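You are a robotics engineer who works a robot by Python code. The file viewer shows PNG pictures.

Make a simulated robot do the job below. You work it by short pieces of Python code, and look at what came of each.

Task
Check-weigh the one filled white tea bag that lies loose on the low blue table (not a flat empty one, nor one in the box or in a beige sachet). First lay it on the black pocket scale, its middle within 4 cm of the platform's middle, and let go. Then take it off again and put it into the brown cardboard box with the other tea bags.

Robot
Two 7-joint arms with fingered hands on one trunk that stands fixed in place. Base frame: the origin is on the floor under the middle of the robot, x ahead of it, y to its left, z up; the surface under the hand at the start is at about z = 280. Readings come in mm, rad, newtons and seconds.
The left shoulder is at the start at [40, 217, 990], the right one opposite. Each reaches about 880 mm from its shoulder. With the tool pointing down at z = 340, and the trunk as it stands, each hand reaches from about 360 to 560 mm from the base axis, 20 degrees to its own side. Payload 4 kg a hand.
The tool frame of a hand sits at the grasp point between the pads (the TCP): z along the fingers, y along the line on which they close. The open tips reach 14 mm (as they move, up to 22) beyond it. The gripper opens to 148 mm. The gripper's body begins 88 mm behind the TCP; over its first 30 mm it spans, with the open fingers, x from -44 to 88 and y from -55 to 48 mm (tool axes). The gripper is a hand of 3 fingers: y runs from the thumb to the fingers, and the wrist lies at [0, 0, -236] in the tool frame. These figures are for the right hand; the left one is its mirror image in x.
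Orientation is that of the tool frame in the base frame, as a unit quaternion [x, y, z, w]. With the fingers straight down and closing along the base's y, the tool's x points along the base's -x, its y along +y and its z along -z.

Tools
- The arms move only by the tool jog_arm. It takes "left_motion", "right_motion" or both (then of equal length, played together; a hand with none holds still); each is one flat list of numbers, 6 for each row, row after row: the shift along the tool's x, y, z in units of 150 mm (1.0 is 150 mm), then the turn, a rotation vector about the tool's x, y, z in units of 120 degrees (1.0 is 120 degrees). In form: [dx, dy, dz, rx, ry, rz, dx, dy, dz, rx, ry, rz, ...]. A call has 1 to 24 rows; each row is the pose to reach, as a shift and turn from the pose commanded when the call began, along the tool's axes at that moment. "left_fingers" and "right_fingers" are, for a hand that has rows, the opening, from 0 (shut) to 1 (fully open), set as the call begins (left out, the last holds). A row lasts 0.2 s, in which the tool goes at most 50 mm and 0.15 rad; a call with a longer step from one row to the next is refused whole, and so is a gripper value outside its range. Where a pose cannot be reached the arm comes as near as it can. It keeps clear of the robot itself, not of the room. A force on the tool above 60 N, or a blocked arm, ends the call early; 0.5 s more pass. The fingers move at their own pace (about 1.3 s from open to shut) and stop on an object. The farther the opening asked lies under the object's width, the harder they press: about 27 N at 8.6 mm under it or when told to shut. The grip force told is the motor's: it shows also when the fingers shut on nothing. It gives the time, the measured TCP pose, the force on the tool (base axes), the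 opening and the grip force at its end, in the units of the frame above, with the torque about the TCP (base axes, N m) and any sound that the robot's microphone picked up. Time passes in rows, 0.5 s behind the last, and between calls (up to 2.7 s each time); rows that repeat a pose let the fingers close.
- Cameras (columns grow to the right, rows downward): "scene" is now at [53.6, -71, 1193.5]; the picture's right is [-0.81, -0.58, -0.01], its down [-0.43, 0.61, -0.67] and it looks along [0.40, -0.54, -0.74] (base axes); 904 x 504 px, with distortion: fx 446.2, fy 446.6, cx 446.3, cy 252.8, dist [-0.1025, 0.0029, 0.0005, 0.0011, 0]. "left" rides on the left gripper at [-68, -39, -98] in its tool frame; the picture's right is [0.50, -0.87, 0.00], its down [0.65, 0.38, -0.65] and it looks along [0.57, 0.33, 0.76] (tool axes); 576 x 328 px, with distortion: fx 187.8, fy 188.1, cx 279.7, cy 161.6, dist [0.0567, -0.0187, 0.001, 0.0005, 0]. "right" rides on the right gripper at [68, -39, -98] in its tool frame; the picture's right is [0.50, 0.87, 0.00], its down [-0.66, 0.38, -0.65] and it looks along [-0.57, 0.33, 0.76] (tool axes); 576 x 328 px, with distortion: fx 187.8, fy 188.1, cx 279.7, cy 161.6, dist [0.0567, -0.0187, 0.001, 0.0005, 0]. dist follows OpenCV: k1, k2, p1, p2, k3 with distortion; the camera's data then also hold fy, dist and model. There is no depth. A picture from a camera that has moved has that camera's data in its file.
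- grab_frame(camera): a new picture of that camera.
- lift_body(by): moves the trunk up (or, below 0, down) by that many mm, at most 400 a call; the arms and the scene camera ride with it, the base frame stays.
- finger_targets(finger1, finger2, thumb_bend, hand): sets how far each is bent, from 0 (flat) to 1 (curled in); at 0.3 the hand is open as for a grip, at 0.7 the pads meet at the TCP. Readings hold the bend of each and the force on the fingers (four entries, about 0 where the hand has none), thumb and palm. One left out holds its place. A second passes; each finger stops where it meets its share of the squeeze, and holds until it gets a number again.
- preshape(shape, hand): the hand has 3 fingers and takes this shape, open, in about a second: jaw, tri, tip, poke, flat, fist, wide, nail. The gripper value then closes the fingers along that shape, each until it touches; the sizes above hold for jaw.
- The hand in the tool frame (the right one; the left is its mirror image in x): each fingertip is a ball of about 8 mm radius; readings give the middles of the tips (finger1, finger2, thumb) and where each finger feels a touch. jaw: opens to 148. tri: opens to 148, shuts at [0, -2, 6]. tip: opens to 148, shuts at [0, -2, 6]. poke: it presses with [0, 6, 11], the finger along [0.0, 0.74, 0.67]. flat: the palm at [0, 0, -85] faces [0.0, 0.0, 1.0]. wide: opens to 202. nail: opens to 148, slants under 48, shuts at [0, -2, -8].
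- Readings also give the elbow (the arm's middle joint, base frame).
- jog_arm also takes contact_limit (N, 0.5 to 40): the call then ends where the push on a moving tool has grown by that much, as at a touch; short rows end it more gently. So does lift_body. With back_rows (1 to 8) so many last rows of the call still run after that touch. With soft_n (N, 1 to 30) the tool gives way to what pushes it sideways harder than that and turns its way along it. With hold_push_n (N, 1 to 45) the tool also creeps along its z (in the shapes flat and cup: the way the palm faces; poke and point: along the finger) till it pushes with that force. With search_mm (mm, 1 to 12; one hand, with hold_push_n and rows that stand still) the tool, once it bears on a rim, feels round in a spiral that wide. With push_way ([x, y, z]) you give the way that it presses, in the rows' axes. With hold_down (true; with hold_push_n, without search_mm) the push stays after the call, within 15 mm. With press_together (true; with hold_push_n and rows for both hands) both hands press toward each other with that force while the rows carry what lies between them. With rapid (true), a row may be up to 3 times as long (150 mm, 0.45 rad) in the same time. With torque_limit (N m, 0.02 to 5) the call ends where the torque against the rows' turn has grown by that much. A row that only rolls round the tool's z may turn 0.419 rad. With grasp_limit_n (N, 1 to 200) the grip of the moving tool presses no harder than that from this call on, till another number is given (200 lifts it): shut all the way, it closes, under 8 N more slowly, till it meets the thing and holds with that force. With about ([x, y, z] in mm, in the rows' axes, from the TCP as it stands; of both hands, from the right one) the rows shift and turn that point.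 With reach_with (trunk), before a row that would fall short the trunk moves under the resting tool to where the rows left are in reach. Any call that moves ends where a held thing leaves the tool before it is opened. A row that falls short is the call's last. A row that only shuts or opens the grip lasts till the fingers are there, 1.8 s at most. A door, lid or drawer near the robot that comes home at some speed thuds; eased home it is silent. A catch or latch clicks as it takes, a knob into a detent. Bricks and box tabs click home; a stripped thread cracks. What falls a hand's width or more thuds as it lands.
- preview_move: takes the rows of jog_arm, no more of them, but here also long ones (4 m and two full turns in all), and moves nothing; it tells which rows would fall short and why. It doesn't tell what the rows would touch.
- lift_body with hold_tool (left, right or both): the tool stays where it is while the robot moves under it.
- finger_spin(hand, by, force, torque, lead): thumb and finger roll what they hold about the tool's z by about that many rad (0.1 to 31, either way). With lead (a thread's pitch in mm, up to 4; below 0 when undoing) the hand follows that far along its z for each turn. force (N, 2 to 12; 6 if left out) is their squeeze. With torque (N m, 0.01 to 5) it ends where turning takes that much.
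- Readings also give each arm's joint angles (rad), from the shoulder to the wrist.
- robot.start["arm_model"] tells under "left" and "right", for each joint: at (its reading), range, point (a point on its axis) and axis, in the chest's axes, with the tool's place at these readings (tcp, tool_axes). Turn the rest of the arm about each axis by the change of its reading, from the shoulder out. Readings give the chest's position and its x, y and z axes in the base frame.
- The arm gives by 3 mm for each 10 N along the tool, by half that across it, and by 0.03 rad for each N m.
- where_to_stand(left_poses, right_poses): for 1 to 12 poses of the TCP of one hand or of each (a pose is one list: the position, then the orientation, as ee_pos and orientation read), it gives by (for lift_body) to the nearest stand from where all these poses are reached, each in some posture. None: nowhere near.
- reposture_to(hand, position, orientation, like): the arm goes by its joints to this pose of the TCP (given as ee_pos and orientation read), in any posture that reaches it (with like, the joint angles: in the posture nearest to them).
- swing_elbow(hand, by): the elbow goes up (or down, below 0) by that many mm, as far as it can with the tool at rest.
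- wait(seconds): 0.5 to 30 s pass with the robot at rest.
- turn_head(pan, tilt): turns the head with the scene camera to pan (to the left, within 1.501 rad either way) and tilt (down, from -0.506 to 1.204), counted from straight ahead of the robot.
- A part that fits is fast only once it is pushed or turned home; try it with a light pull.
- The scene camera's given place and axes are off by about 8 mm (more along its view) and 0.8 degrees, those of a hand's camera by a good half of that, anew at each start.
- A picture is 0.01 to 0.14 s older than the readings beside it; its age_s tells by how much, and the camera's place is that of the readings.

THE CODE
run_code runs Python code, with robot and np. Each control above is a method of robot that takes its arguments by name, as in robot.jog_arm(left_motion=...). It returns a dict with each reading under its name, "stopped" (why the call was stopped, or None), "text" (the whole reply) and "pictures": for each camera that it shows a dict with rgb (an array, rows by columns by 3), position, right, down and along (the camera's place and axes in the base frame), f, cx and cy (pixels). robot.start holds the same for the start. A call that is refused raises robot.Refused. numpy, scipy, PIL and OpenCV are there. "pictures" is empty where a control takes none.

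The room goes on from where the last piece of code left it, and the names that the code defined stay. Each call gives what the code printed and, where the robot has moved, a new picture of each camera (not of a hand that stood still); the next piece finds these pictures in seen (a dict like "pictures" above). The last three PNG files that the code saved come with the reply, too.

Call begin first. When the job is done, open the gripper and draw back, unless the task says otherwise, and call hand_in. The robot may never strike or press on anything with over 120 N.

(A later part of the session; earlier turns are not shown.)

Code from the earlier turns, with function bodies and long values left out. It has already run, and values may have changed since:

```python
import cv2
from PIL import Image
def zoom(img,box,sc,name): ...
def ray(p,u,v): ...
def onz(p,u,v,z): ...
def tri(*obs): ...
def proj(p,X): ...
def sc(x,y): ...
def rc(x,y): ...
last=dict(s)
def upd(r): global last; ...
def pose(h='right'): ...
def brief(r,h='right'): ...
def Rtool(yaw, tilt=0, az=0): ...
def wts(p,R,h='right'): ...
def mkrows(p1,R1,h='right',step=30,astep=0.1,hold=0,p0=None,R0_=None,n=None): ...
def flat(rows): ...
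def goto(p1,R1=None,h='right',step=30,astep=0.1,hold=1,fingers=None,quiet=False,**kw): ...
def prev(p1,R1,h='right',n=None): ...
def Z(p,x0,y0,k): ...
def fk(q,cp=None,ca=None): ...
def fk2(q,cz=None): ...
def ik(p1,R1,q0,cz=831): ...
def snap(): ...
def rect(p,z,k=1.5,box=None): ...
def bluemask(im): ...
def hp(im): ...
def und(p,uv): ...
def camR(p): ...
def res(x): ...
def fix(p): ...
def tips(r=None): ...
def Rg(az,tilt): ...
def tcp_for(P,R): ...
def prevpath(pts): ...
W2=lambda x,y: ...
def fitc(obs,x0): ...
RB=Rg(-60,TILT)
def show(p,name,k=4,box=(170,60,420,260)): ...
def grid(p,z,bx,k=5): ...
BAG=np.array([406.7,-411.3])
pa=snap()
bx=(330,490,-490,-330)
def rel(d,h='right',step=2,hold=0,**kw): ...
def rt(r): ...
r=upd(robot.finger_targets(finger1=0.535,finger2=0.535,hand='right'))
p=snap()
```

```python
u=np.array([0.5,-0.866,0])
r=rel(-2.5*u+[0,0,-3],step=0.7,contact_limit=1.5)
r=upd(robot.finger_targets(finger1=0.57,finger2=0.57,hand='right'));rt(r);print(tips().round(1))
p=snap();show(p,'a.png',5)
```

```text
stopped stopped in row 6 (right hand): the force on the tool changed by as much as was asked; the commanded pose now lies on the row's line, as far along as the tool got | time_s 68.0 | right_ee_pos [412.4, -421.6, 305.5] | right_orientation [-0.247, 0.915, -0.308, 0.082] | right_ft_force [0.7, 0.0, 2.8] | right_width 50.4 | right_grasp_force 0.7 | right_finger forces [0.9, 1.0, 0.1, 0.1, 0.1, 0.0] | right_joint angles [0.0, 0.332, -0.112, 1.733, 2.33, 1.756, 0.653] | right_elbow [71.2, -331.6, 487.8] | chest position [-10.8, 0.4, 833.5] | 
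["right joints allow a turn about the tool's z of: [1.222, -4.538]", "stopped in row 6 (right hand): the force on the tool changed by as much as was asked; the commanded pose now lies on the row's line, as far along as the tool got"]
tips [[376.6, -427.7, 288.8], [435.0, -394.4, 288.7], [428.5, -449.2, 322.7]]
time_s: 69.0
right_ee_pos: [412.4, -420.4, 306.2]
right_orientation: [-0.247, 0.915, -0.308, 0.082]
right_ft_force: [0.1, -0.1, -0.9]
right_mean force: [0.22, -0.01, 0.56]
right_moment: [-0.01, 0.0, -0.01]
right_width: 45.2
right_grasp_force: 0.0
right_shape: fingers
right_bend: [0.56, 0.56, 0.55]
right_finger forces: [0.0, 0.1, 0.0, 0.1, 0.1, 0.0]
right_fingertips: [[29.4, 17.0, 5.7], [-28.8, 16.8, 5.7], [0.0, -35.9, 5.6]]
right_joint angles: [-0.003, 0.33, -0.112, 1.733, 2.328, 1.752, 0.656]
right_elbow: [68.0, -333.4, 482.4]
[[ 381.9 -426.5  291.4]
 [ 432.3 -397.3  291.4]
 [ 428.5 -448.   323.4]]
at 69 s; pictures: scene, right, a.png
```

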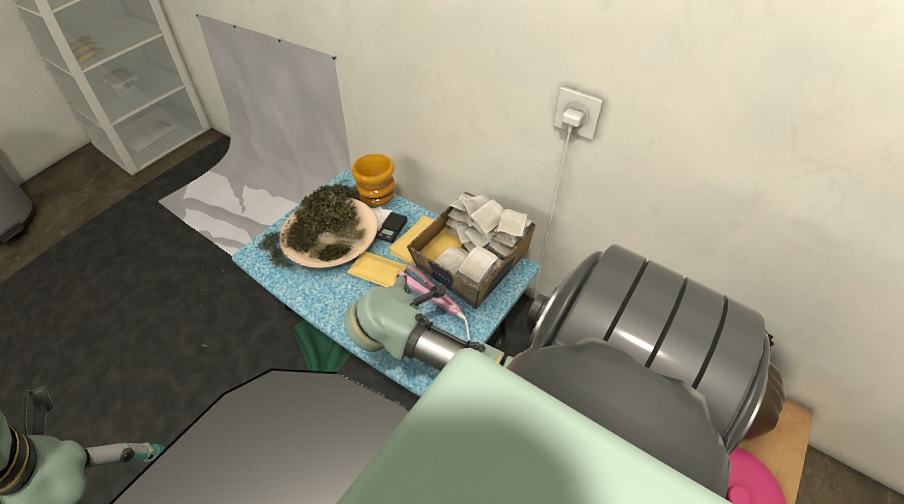

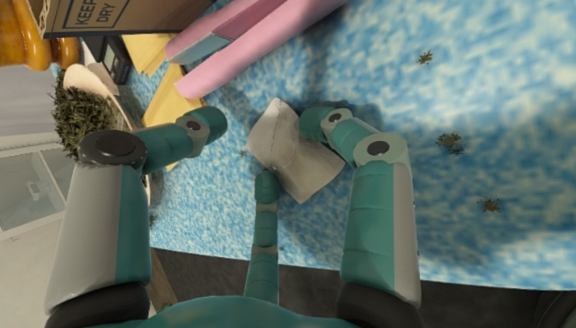

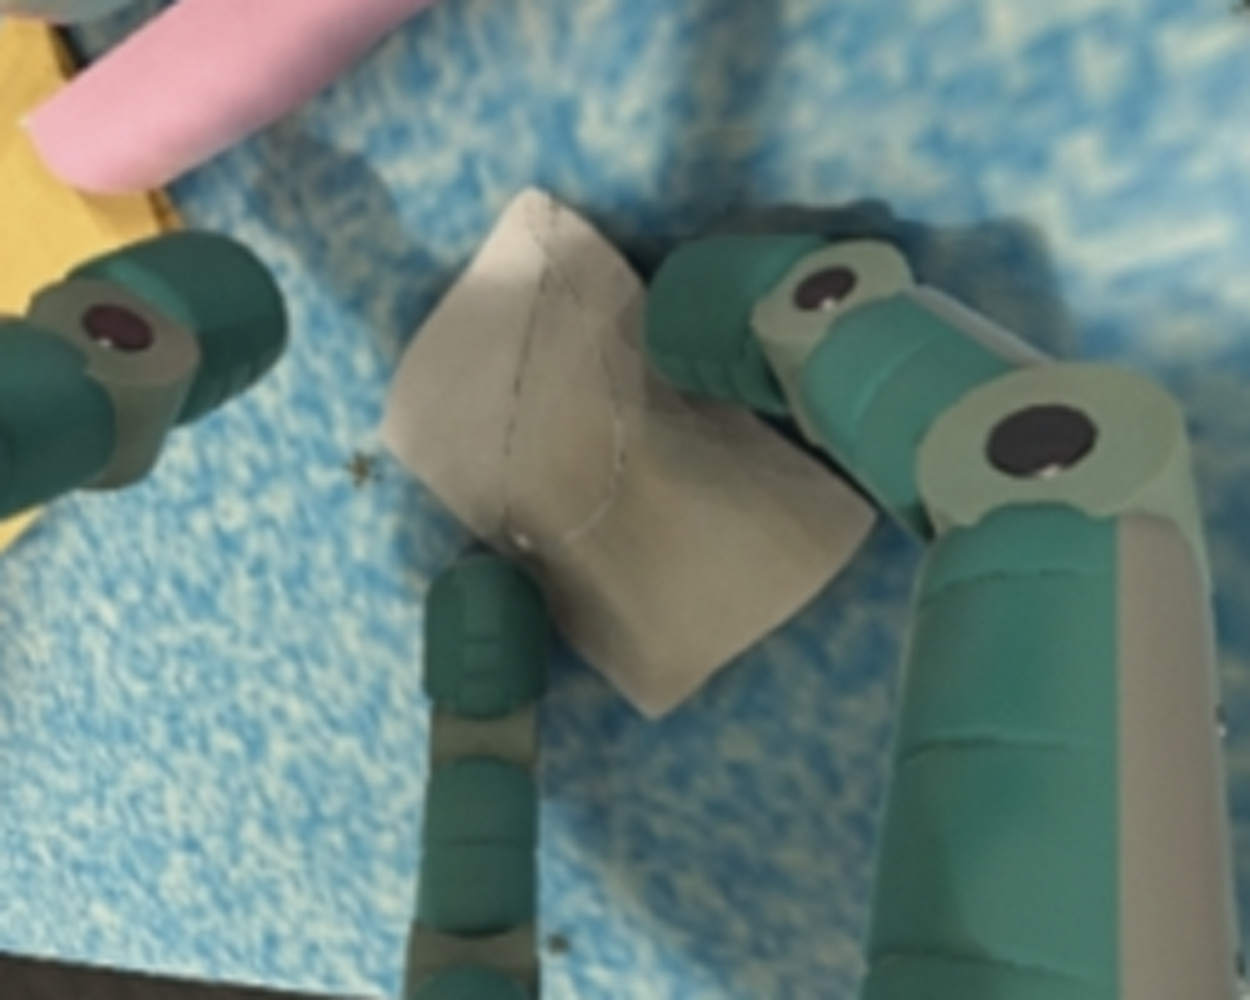

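```python
r=rel(-1.5*u+[0,0,-3],step=0.7,contact_limit=1.2)
r=upd(robot.finger_targets(finger1=0.605,finger2=0.605,hand='right'));rt(r);print(tips().round(1))
p=snap();show(p,'a.png',5)
```

```text
stopped stopped in row 5 (right hand): the force on the tool changed by as much as was asked; the commanded pose now lies on the row's line, as far along as the tool got | time_s 70.6 | right_ee_pos [412.1, -421.0, 304.7] | right_orientation [-0.247, 0.915, -0.308, 0.082] | right_ft_force [-0.1, -0.2, 0.6] | right_width 45.7 | right_grasp_force 0.1 | right_finger forces [0.1, 0.0, 0.0, 0.1, 0.1, 0.1] | right_joint angles [-0.003, 0.328, -0.112, 1.73, 2.328, 1.745, 0.66] | right_elbow [69.4, -331.9, 485.8] | chest position [-10.7, 0.3, 833.5] | 
["right joints allow a turn about the tool's z of: [1.222, -4.538]", "stopped in row 5 (right hand): the force on the tool changed by as much as was asked; the commanded pose now lies on the row's line, as far along as the tool got"]
tips [[380.8, -426.9, 290.3], [432.8, -396.8, 290.2], [428.2, -448.6, 321.9]]
time_s: 71.7
right_ee_pos: [411.9, -421.5, 304.7]
right_orientation: [-0.247, 0.915, -0.308, 0.082]
right_ft_force: [-0.4, 0.1, 0.2]
right_mean force: [0.19, 0.31, 0.54]
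right_moment: [0.0, -0.01, 0.04]
right_width: 39.8
right_grasp_force: 0.0
right_shape: fingers
right_bend: [0.59, 0.58, 0.55]
right_finger forces: [0.0, 0.1, 0.0, 0.0, 0.0, 0.1]
right_fingertips: [[24.0, 14.6, 5.7], [-26.4, 15.2, 6.5], [0.0, -35.9, 5.6]]
right_joint angles: [-0.003, 0.328, -0.11, 1.73, 2.33, 1.745, 0.66]
right_elbow: [69.4, -331.9, 485.8]
[[ 387.  -426.5  291.4]
 [ 430.6 -401.2  290.3]
 [ 428.  -449.1  321.9]]
at 72 s; pictures: scene, right, a.png
```

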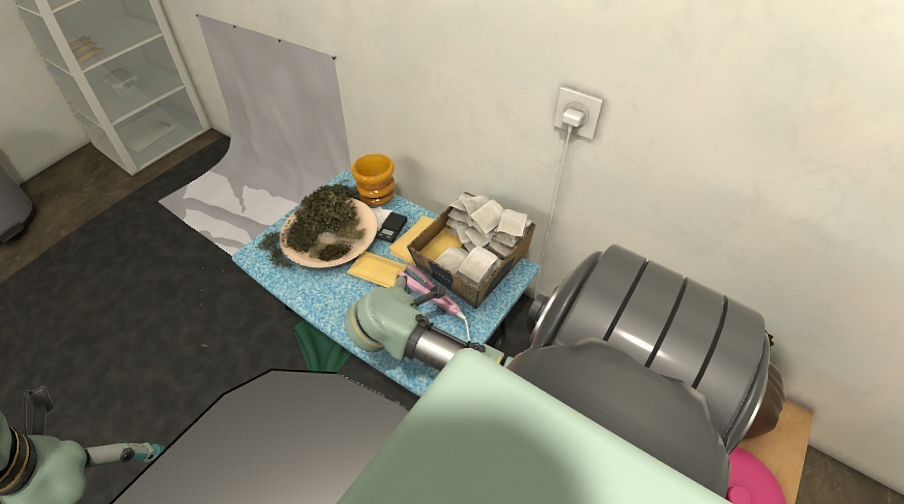

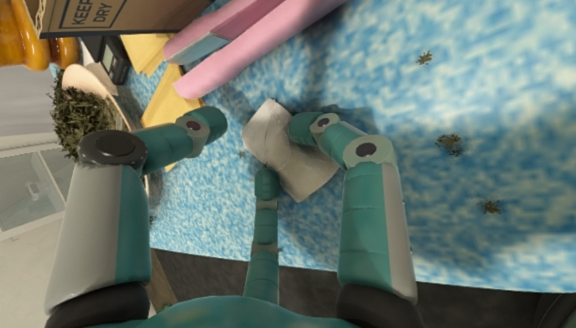

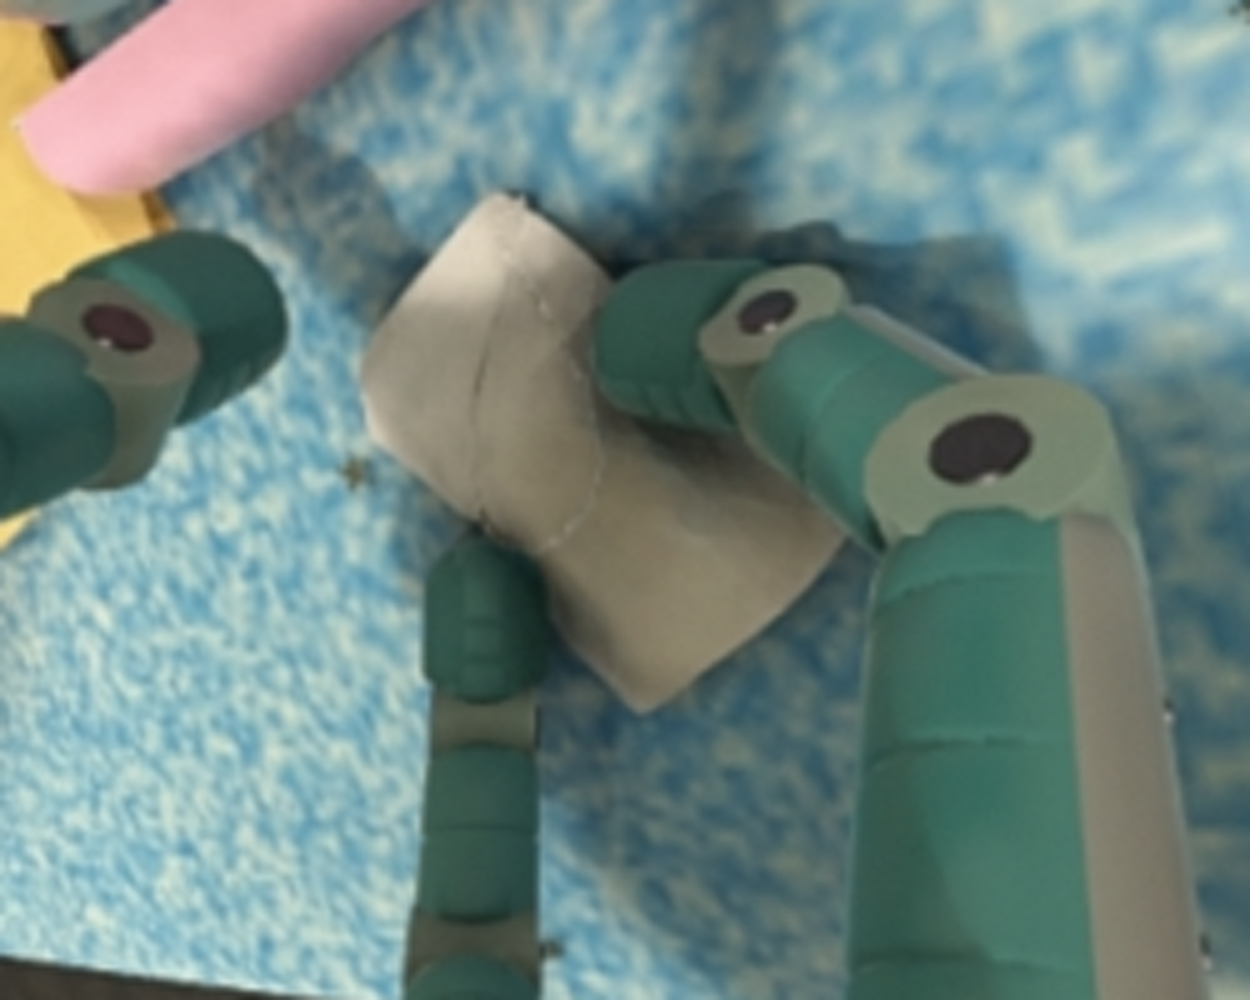

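```python
r=rel(-1.5*u+[0,0,-2],step=0.7,contact_limit=1.5)
r=upd(robot.finger_targets(finger1=0.64,finger2=0.64,hand='right'));rt(r);print(tips().round(1))
p=snap();show(p,'a.png',5)
```

```text
stopped stopped in row 4 (right hand): the force on the tool changed by as much as was asked; the commanded pose now lies on the row's line, as far along as the tool got | time_s 73.6 | right_ee_pos [411.1, -418.9, 303.2] | right_orientation [-0.247, 0.915, -0.308, 0.083] | right_ft_force [-0.2, 1.1, 1.4] | right_width 39.0 | right_grasp_force 0.7 | right_finger forces [0.0, 1.6, 0.0, 0.1, 0.0, 0.0] | right_joint angles [-0.007, 0.325, -0.112, 1.728, 2.328, 1.742, 0.663] | right_elbow [69.0, -328.8, 481.8] | chest position [-10.8, 0.4, 833.5] | 
["right joints allow a turn about the tool's z of: [1.222, -4.538]", "stopped in row 4 (right hand): the force on the tool changed by as much as was asked; the commanded pose now lies on the row's line, as far along as the tool got"]
tips [[387.6, -424.9, 290.5], [429.7, -399.3, 289.0], [427.2, -446.5, 320.4]]
time_s: 74.7
right_ee_pos: [411.1, -419.2, 302.8]
right_orientation: [-0.247, 0.915, -0.308, 0.082]
right_ft_force: [-0.8, 0.1, 1.0]
right_mean force: [0.27, 0.33, 1.01]
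right_moment: [0.01, -0.02, 0.01]
right_width: 33.3
right_grasp_force: 0.2
right_shape: fingers
right_bend: [0.64, 0.6, 0.55]
right_finger forces: [0.1, 0.4, 0.0, 0.0, 0.1, 0.0]
right_fingertips: [[17.0, 10.7, 6.9], [-22.0, 12.3, 6.6], [0.0, -35.9, 5.6]]
right_touch: [-, [-19.9, 15.6, 17.4], -]
right_joint angles: [-0.007, 0.325, -0.112, 1.728, 2.328, 1.742, 0.663]
right_elbow: [69.0, -328.8, 481.8]
[[ 394.2 -424.   290.9]
 [ 427.2 -403.1  290.1]
 [ 427.2 -446.8  320. ]]
at 75 s; pictures: scene, right, a.png
```

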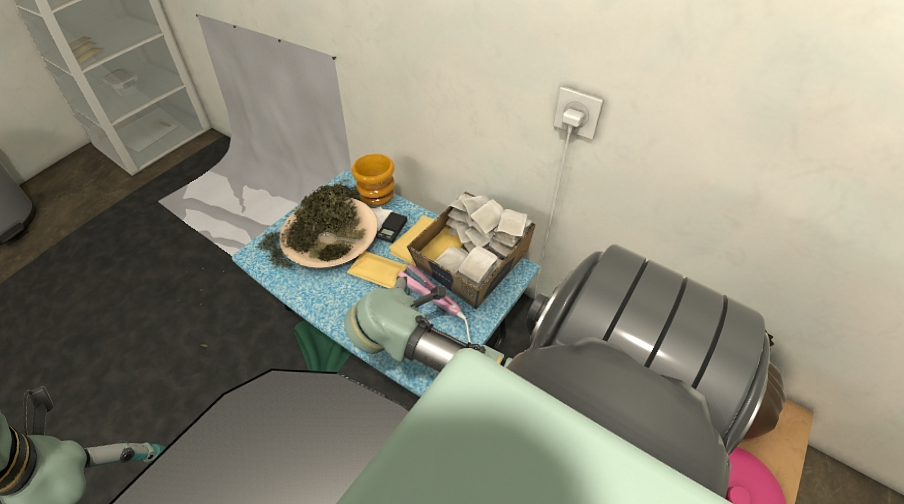

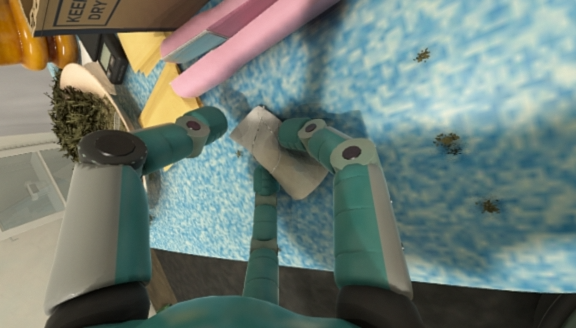

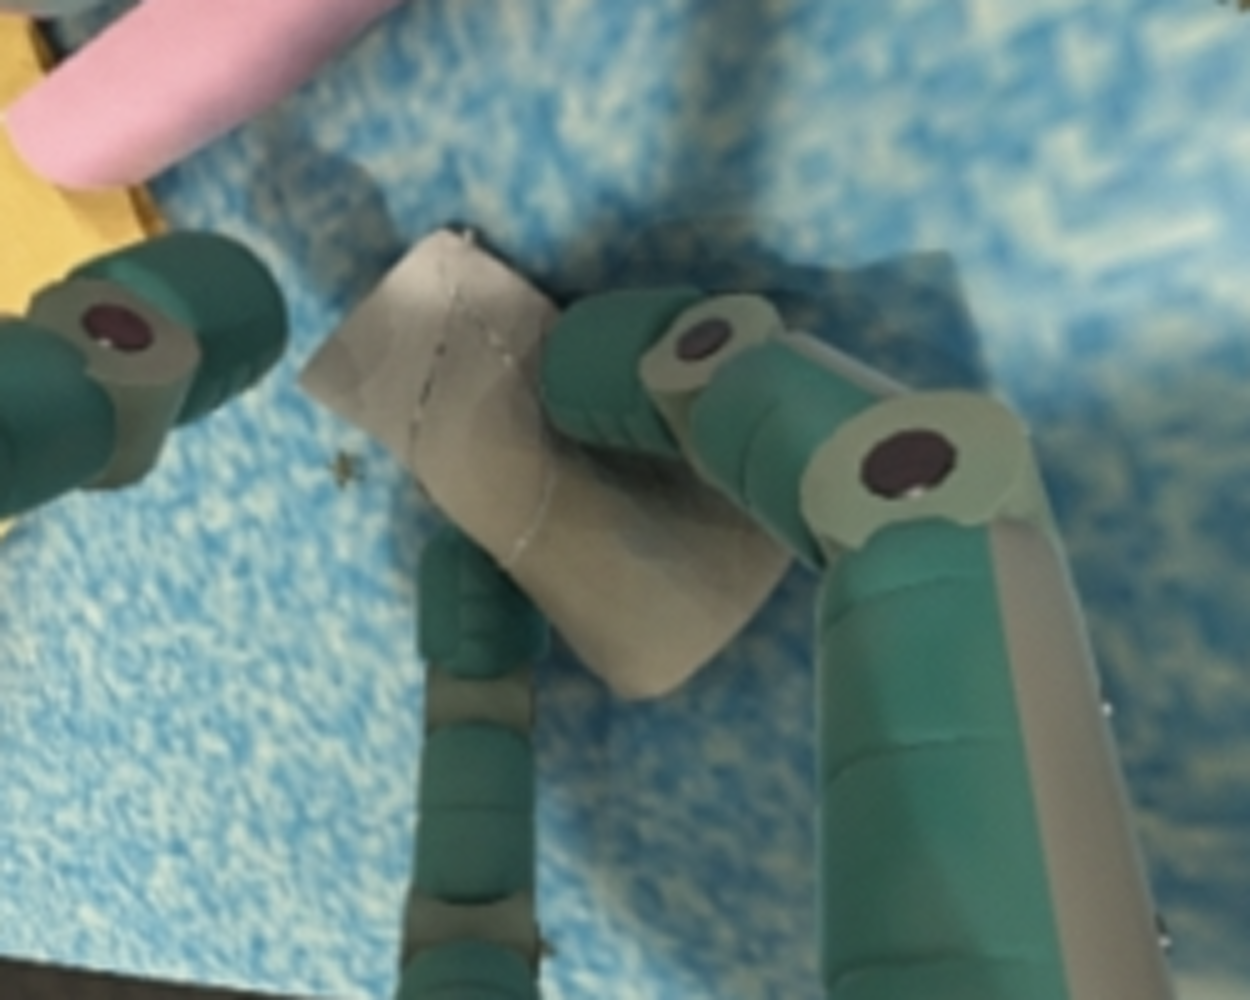

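```python
r=upd(robot.finger_targets(finger1=0.67,finger2=0.67,hand='right'));rt(r);print(tips().round(1))
r=upd(robot.wait(seconds=1));rt(r)
p=snap();show(p,'a.png',5)
```

```text
time_s: 76.0
right_ee_pos: [411.4, -418.6, 303.4]
right_orientation: [-0.247, 0.915, -0.308, 0.082]
right_ft_force: [-0.9, -0.2, 1.2]
right_mean force: [-0.27, 0.04, 0.48]
right_moment: [-0.03, -0.02, 0.02]
right_width: 29.2
right_grasp_force: 0.0
right_shape: fingers
right_bend: [0.67, 0.66, 0.55]
right_finger forces: [0.0, 0.0, 0.0, 0.0, 0.1, 0.1]
right_fingertips: [[11.9, 6.8, 5.4], [-13.0, 6.6, 6.8], [0.0, -35.3, 5.3]]
right_joint angles: [-0.005, 0.325, -0.112, 1.728, 2.325, 1.745, 0.661]
right_elbow: [69.0, -328.8, 481.8]
[[ 400.  -422.7  295. ]
 [ 422.  -411.1  294. ]
 [ 427.2 -445.7  320.5]]
time_s: 77.2
right_ee_pos: [411.3, -418.6, 303.3]
right_orientation: [-0.247, 0.915, -0.308, 0.082]
right_ft_force: [-0.5, 0.1, 0.5]
right_mean force: [-0.05, -0.1, 0.06]
right_moment: [0.0, 0.01, -0.01]
right_width: 29.2
right_grasp_force: 0.1
right_shape: fingers
right_bend: [0.67, 0.67, 0.55]
right_finger forces: [0.0, 0.0, 0.0, 0.0, 0.0, 0.0]
right_fingertips: [[11.9, 6.8, 5.4], [-11.7, 6.5, 6.4], [0.0, -35.3, 5.3]]
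right_joint angles: [-0.005, 0.325, -0.112, 1.728, 2.325, 1.745, 0.661]
right_elbow: [69.0, -328.8, 481.8]
at 77 s; pictures: scene, right, a.png
```

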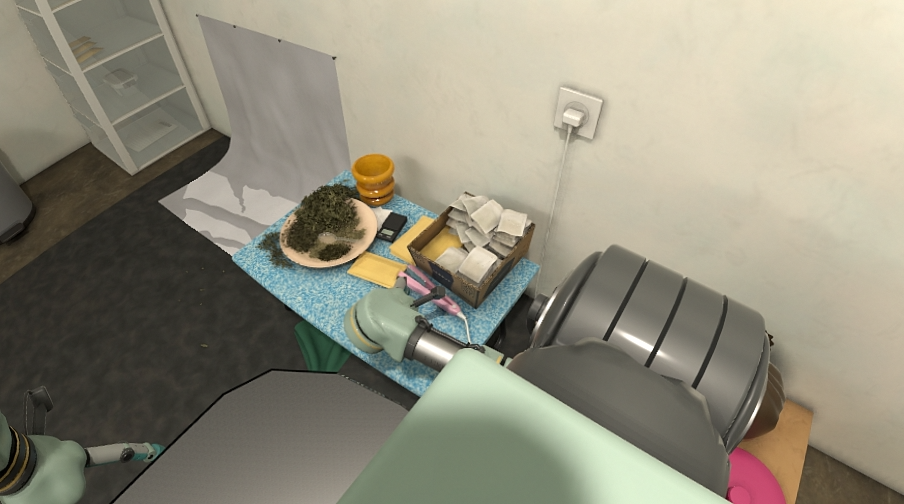

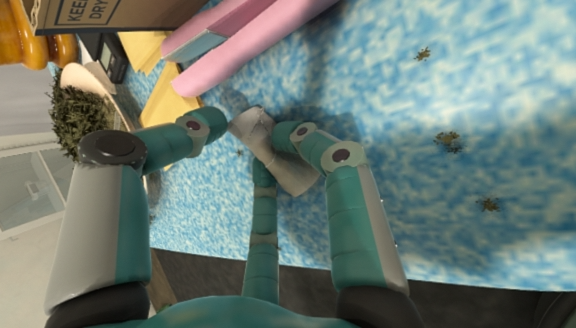

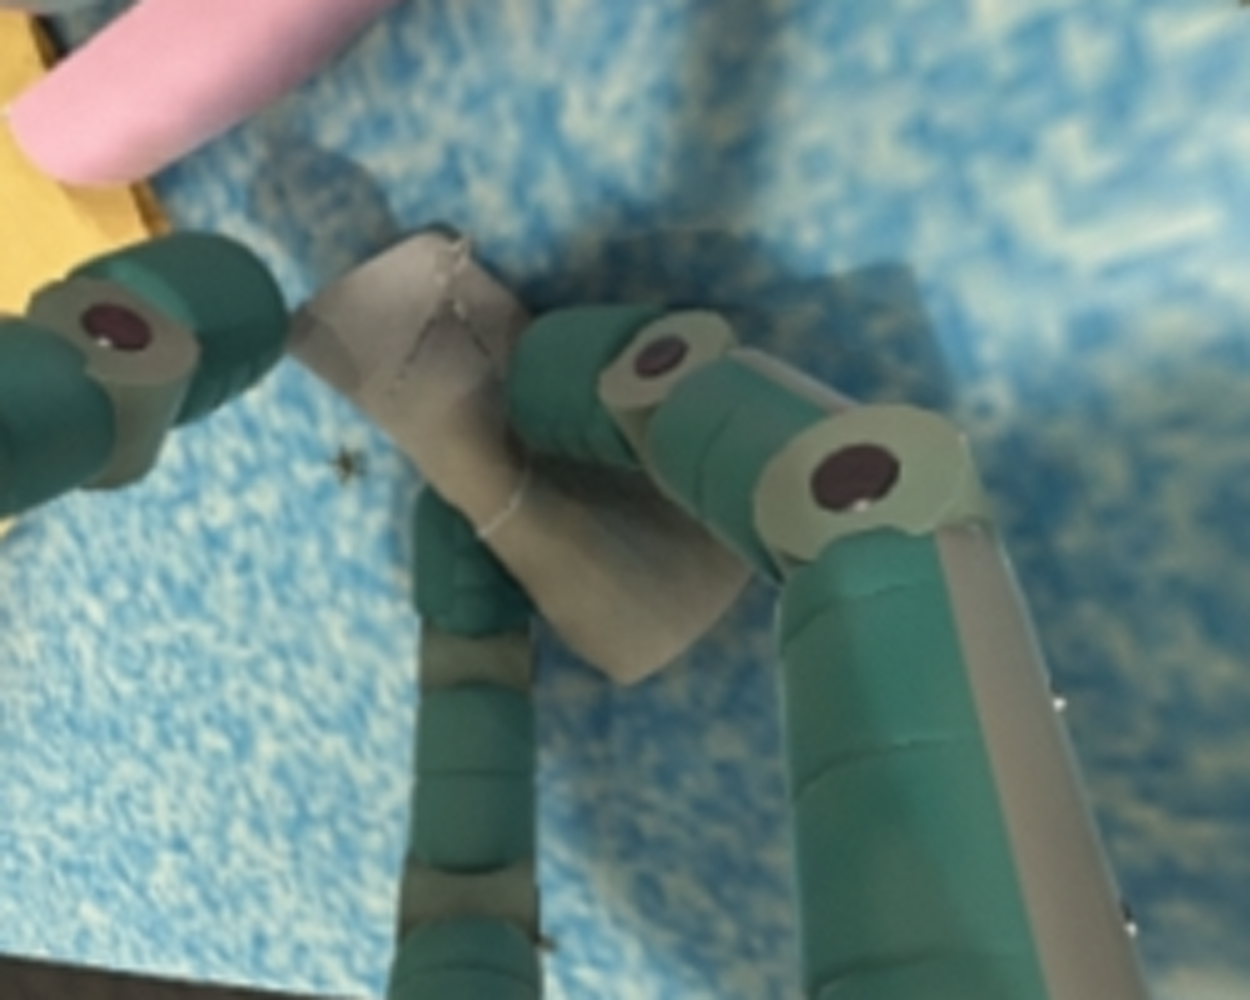

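```python
r=rel([0,0,30],step=3,hold=2)
p=snap();show(p,'a.png',5)
```

```text
stopped None | time_s 79.7 | right_ee_pos [411.1, -418.7, 333.7] | right_orientation [-0.247, 0.915, -0.308, 0.082] | right_ft_force [0.3, 0.2, 0.3] | right_width 29.2 | right_grasp_force 0.0 | right_finger forces [0.1, 0.0, 0.1, 0.0, 0.0, 0.0] | right_joint angles [0.002, 0.349, -0.112, 1.826, 2.29, 1.878, 0.574] | right_elbow [71.3, -337.5, 486.7] | chest position [-10.7, 0.2, 833.5] | 
["right joints allow a turn about the tool's z of: [1.222, -4.538]"]
tips [[399.7, -422.8, 325.3], [420.5, -411.7, 324.6], [426.9, -445.8, 350.8]]
at 80 s; pictures: scene, right, a.png
```

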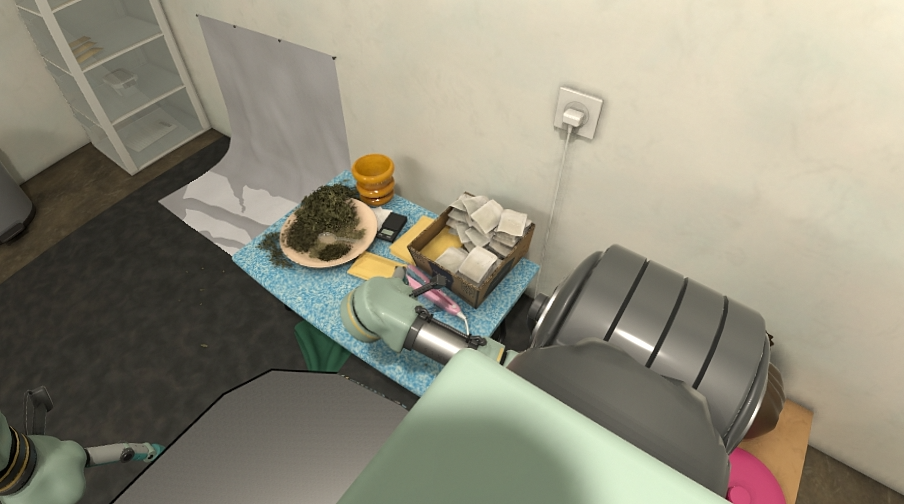

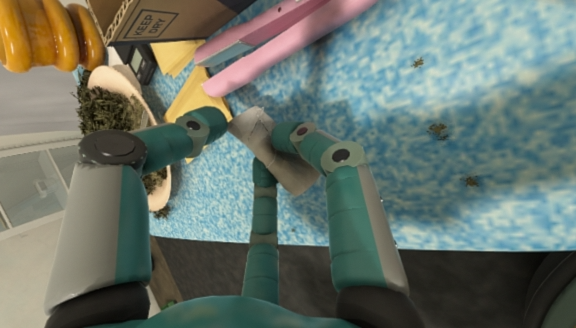

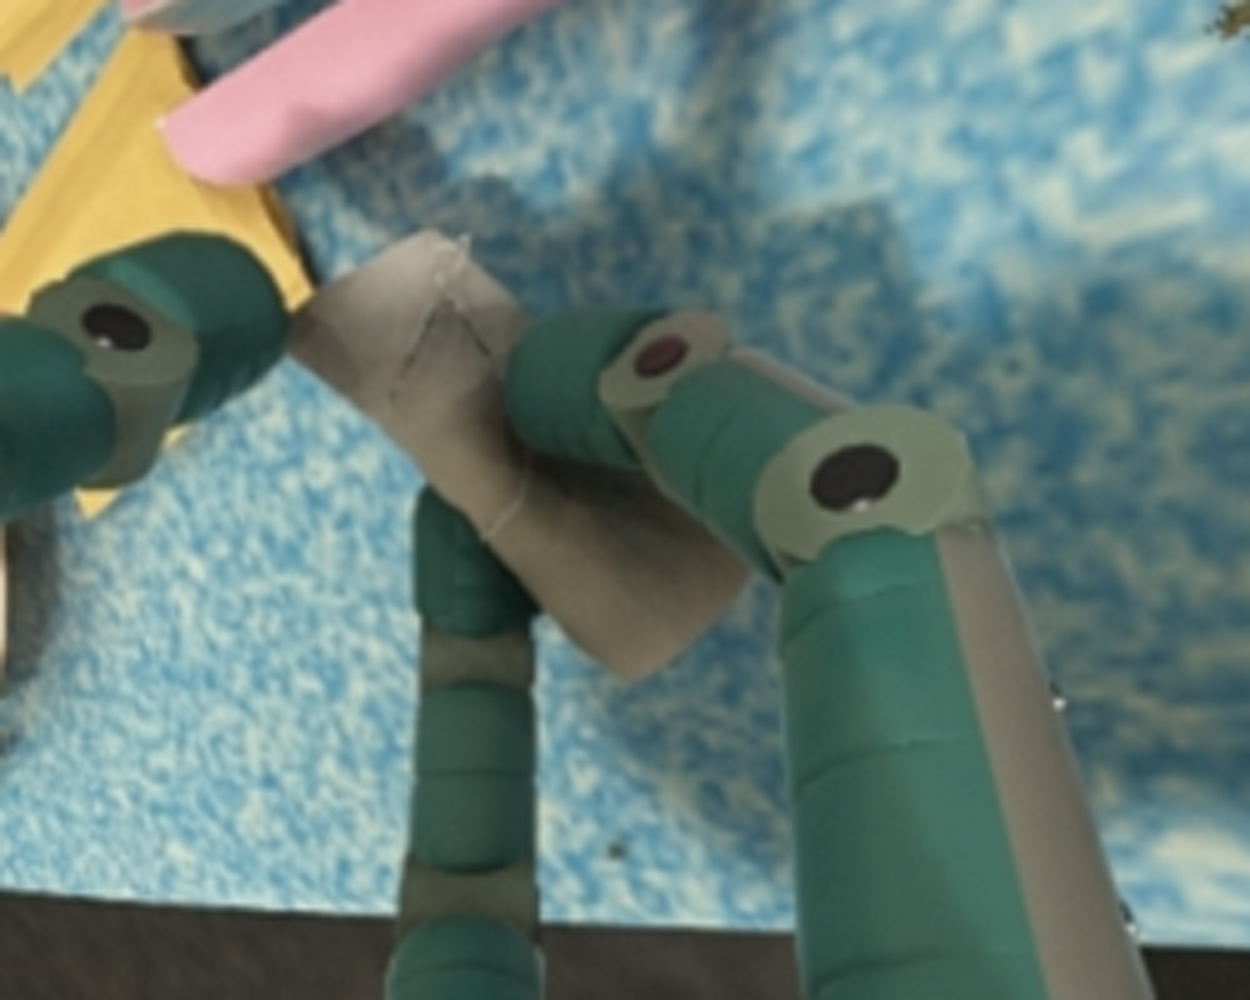

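```python
r=upd(robot.wait(seconds=4));ims=[snap()['rgb']]
r=rel([0,0,-27.5],step=3,hold=1,contact_limit=3)
ims.append(snap()['rgb'])
for b in [0.63,0.59,0.55,0.52]:
    r=upd(robot.finger_targets(finger1=b,finger2=b,hand='right'));print(b,r['right_fingertips'],r['right_finger forces'],r['right_mean force'],tips().round(1)[:2].tolist())
    p=snap();ims.append(p['rgb'])
    if b>0.55: r=upd(robot.jog_arm(right_motion=list(pose()[1].inv().apply([0,0,1.5])/150)+[0,0,0]))
def sheet(ims,name,box=(200,70,380,230),k=3,nc=3):
    x0,y0,x1,y1=box;t=[cv2.resize(i[y0:y1,x0:x1],None,fx=k,fy=k,interpolation=cv2.INTER_CUBIC) for i in ims]
    while len(t)%nc: t.append(t[0]*0)
    Image.fromarray(np.vstack([np.hstack(t[i:i+nc]) for i in range(0,len(t),nc)])).save(name)
sheet(ims,'a.png')
Image.fromarray(grid(p,282,(330,490,-490,-330))).save('b.png')
```

```text
stopped None | time_s 86.3 | right_ee_pos [411.8, -419.3, 306.5] | right_orientation [-0.247, 0.915, -0.308, 0.082] | right_ft_force [0.7, 0.6, -0.8] | right_width 29.2 | right_grasp_force 0.0 | right_finger forces [0.1, 0.1, 0.0, 0.0, 0.0, 0.0] | right_joint angles [-0.005, 0.318, -0.101, 1.735, 2.32, 1.751, 0.646] | right_elbow [68.2, -329.7, 482.1] | chest position [-10.7, 0.3, 833.5] | 
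["right joints allow a turn about the tool's z of: [1.222, -4.538]"]
tips [[400.4, -423.4, 298.1], [421.2, -412.3, 297.4], [427.6, -446.4, 323.6]]
0.63 [[18.8, 10.1, 6.4], [-18.4, 9.7, 5.6], [0.0, -35.3, 5.3]] [0.0, 0.1, 0.0, 0.0, 0.1, 0.0] [-0.05, 0.16, 0.0] [[393.6, -424.9, 295.4], [425.7, -406.1, 296.2]]
0.59 [[24.6, 13.0, 5.8], [-23.6, 13.8, 5.8], [0.3, -36.2, 6.0]] [0.0, 0.0, 0.0, 0.0, 0.1, 0.0] [0.02, 0.02, 0.19] [[386.3, -425.4, 294.7], [427.6, -400.6, 294.1]]
0.55 [[31.3, 17.2, 6.6], [-29.7, 17.6, 5.5], [0.3, -36.2, 6.0]] [0.1, 0.1, 0.0, 0.0, 0.1, 0.0] [0.1, -0.2, -0.07] [[379.0, -426.4, 293.4], [431.1, -394.8, 294.0]]
0.52 [[35.5, 19.7, 5.5], [-35.8, 21.4, 6.7], [0.3, -36.2, 6.0]] [0.0, 0.0, 0.0, 0.0, 0.1, 0.0] [0.0, -0.19, 0.13] [[373.9, -426.2, 292.6], [435.1, -389.7, 290.6]]
at 92 s; pictures: scene, right, a.png, b.png
```

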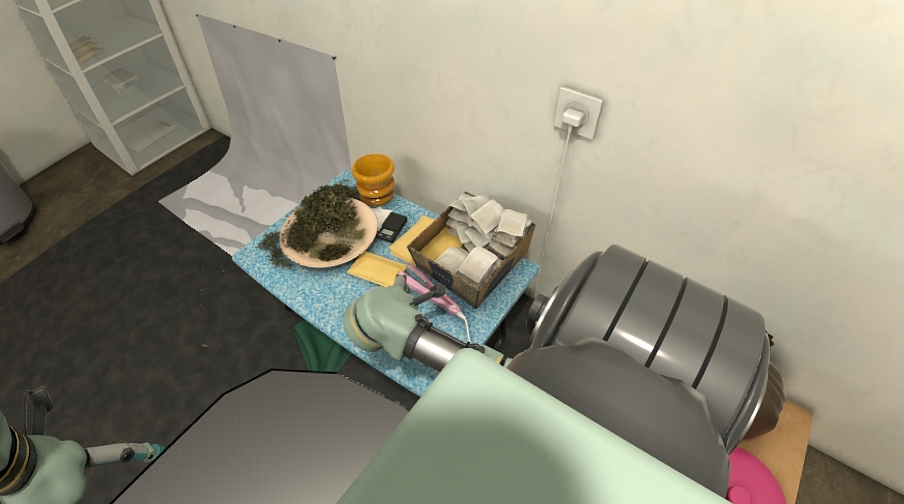

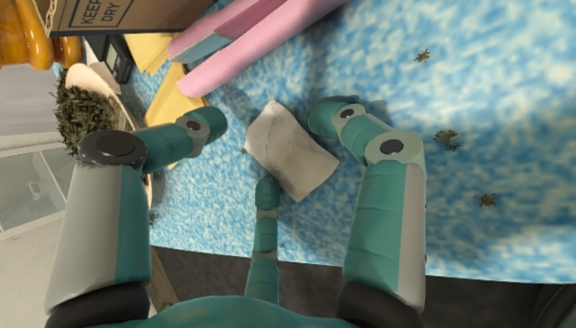

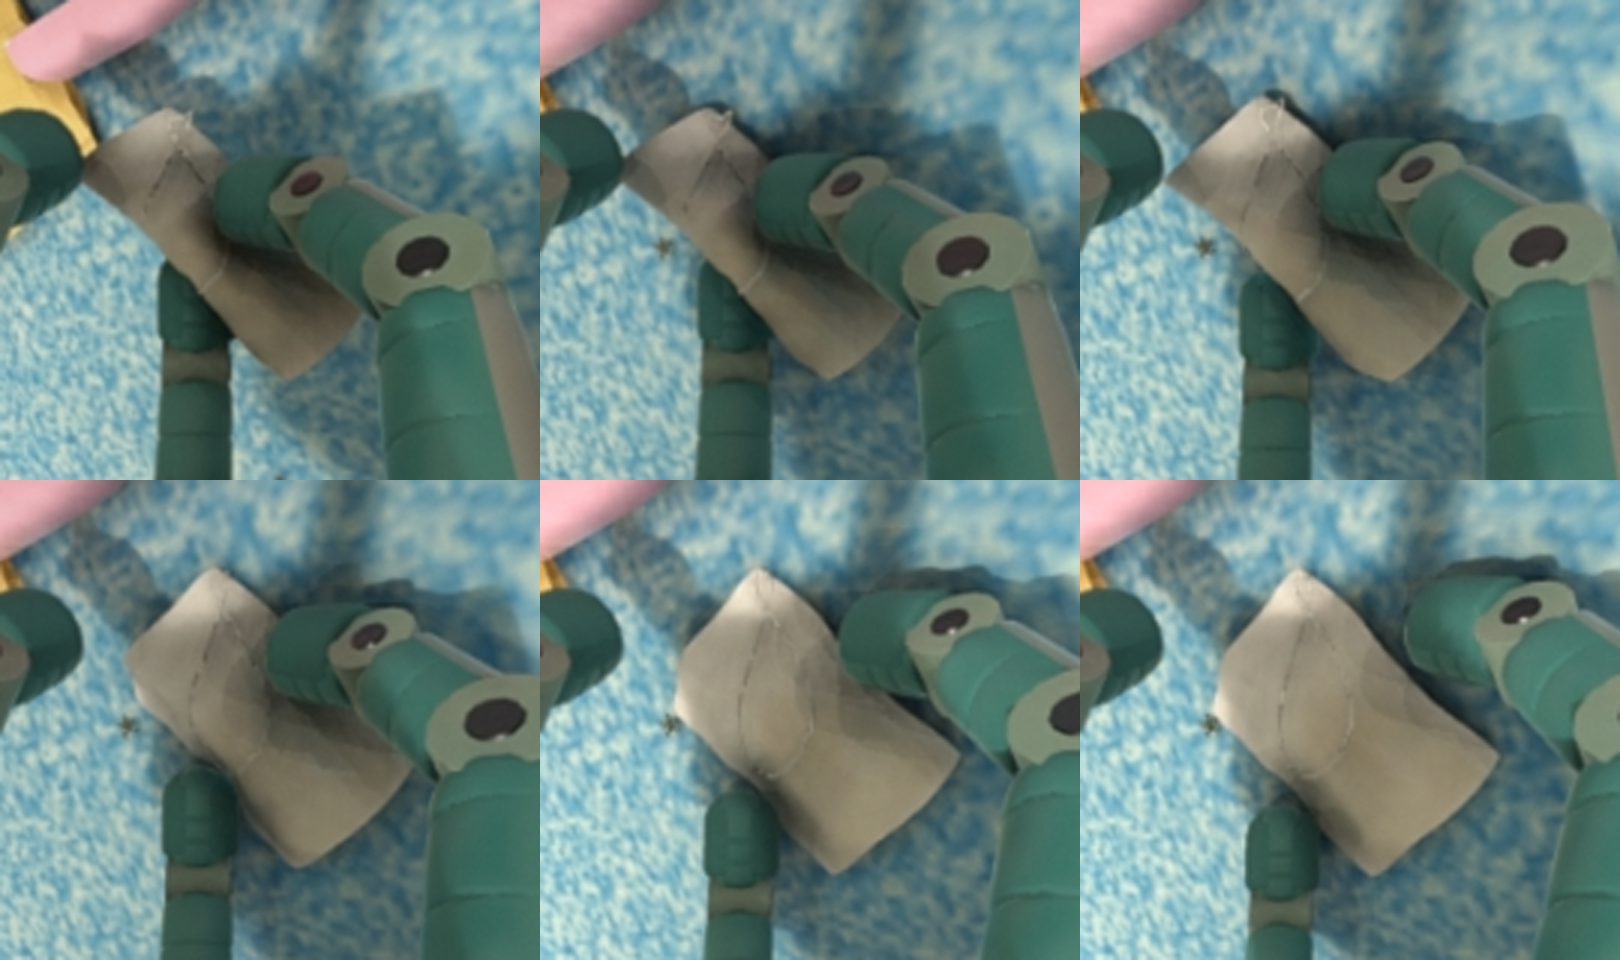

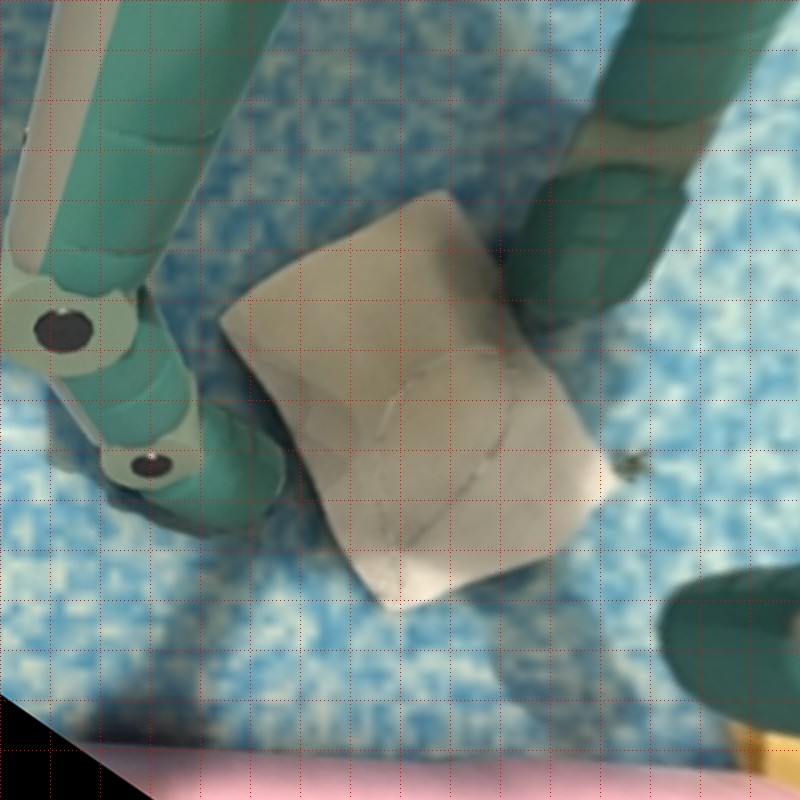

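```python
def ty(b): return 41.5-(b-0.3)*93.5
def tcpb(P,R,b): return np.array(P,float)-R.apply([0,ty(b),6])
def fing(b1,b2=None,**k):
    r=upd(robot.finger_targets(finger1=b1,finger2=b1 if b2 is None else b2,hand='right',**k));return r
def stat(tag=''):
    print(tag,'bend',last['right_bend'],'ff',last['right_finger forces'][:2],last['right_finger forces'][4],'F',last['right_ft_force'],'tips',tips().round(1)[:2].tolist(),last['stopped'] and last['stopped'][:40])
def pinch(c,zt,R,bs,ims):
    for b0,b1 in zip(bs[:-1],bs[1:]):
        goto(tcpb([*c,zt],R,b0),R,step=1.2,hold=1,contact_limit=2.5,quiet=True);stat('set')
        fing(b1);stat('closed %.2f'%b1);ims.append(snap()['rgb'])
r=rel([0,0,3],step=2)
r=fing(0.505)
c=np.array([413,-410.5])
goto(tcpb([*c,293],RB,0.505),RB,step=2,quiet=True);stat()
ims=[snap()['rgb']]
pinch(c,291,RB,[0.505,0.54,0.575,0.61,0.64,0.672],ims)
sheet(ims,'a.png')
```

```text
stopped None | time_s 92.9 | right_ee_pos [410.7, -419.0, 313.6] | right_orientation [-0.248, 0.915, -0.307, 0.083] | right_ft_force [-0.4, -0.5, -0.5] | right_width 51.5 | right_grasp_force 0.1 | right_finger forces [0.0, 0.0, 0.0, 0.0, 0.0, 0.0] | right_joint angles [-0.005, 0.323, -0.101, 1.758, 2.313, 1.778, 0.627] | right_elbow [66.8, -331.0, 482.4] | chest position [-10.7, 0.3, 833.5] | 
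["right joints allow a turn about the tool's z of: [1.222, -4.538]"]
tips [[373.8, -426.2, 297.3], [435.0, -389.7, 295.3], [426.9, -447.2, 330.6]]
 bend [0.5, 0.5, 0.55] ff [0.1, 0.0] 0.0 F [0.5, 0.0, 0.0] tips [[378.9, -428.7, 292.0], [446.0, -391.2, 292.1]] None
set bend [0.5, 0.5, 0.55] ff [0.0, 0.0] 0.0 F [-0.4, 0.1, -0.2] tips [[380.2, -430.4, 290.8], [447.3, -392.9, 290.9]] None
closed 0.54 bend [0.54, 0.54, 0.55] ff [0.1, 0.0] 0.1 F [0.2, -0.1, 0.6] tips [[385.6, -430.0, 292.4], [443.5, -397.6, 292.9]] None
set bend [0.54, 0.54, 0.55] ff [0.0, 0.1] 0.0 F [-0.8, -1.0, 0.1] tips [[384.5, -426.9, 291.5], [442.2, -394.0, 292.5]] None
closed 0.57 bend [0.57, 0.57, 0.55] ff [0.0, 0.0] 0.0 F [-0.7, -0.8, 0.1] tips [[390.5, -426.5, 294.0], [439.6, -397.3, 294.2]] None
set bend [0.57, 0.57, 0.55] ff [0.0, 0.0] 0.0 F [-0.8, 0.1, 0.9] tips [[387.8, -426.8, 289.8], [436.8, -398.7, 291.0]] None
closed 0.61 bend [0.61, 0.6, 0.55] ff [0.1, 0.0] 0.0 F [0.7, 0.0, 0.2] tips [[395.1, -425.8, 291.1], [433.5, -403.5, 290.4]] None
set bend [0.61, 0.61, 0.55] ff [0.0, 0.0] 0.1 F [0.6, 1.1, 0.4] tips [[393.6, -421.2, 292.0], [431.3, -398.8, 292.1]] None
closed 0.64 bend [0.64, 0.64, 0.55] ff [0.1, 0.0] 0.0 F [0.3, -0.8, -0.5] tips [[398.2, -419.1, 293.2], [428.0, -402.9, 294.2]] None
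set bend [0.64, 0.64, 0.55] ff [0.0, 0.0] 0.0 F [-1.5, 0.3, 0.0] tips [[397.9, -418.3, 290.3], [427.9, -402.5, 291.5]] None
closed 0.67 bend [0.66, 0.66, 0.55] ff [0.0, 0.1] 0.0 F [0.7, -0.6, -1.2] tips [[403.9, -417.9, 292.3], [425.7, -406.3, 291.9]] None
at 107 s; pictures: scene, right, a.png
```

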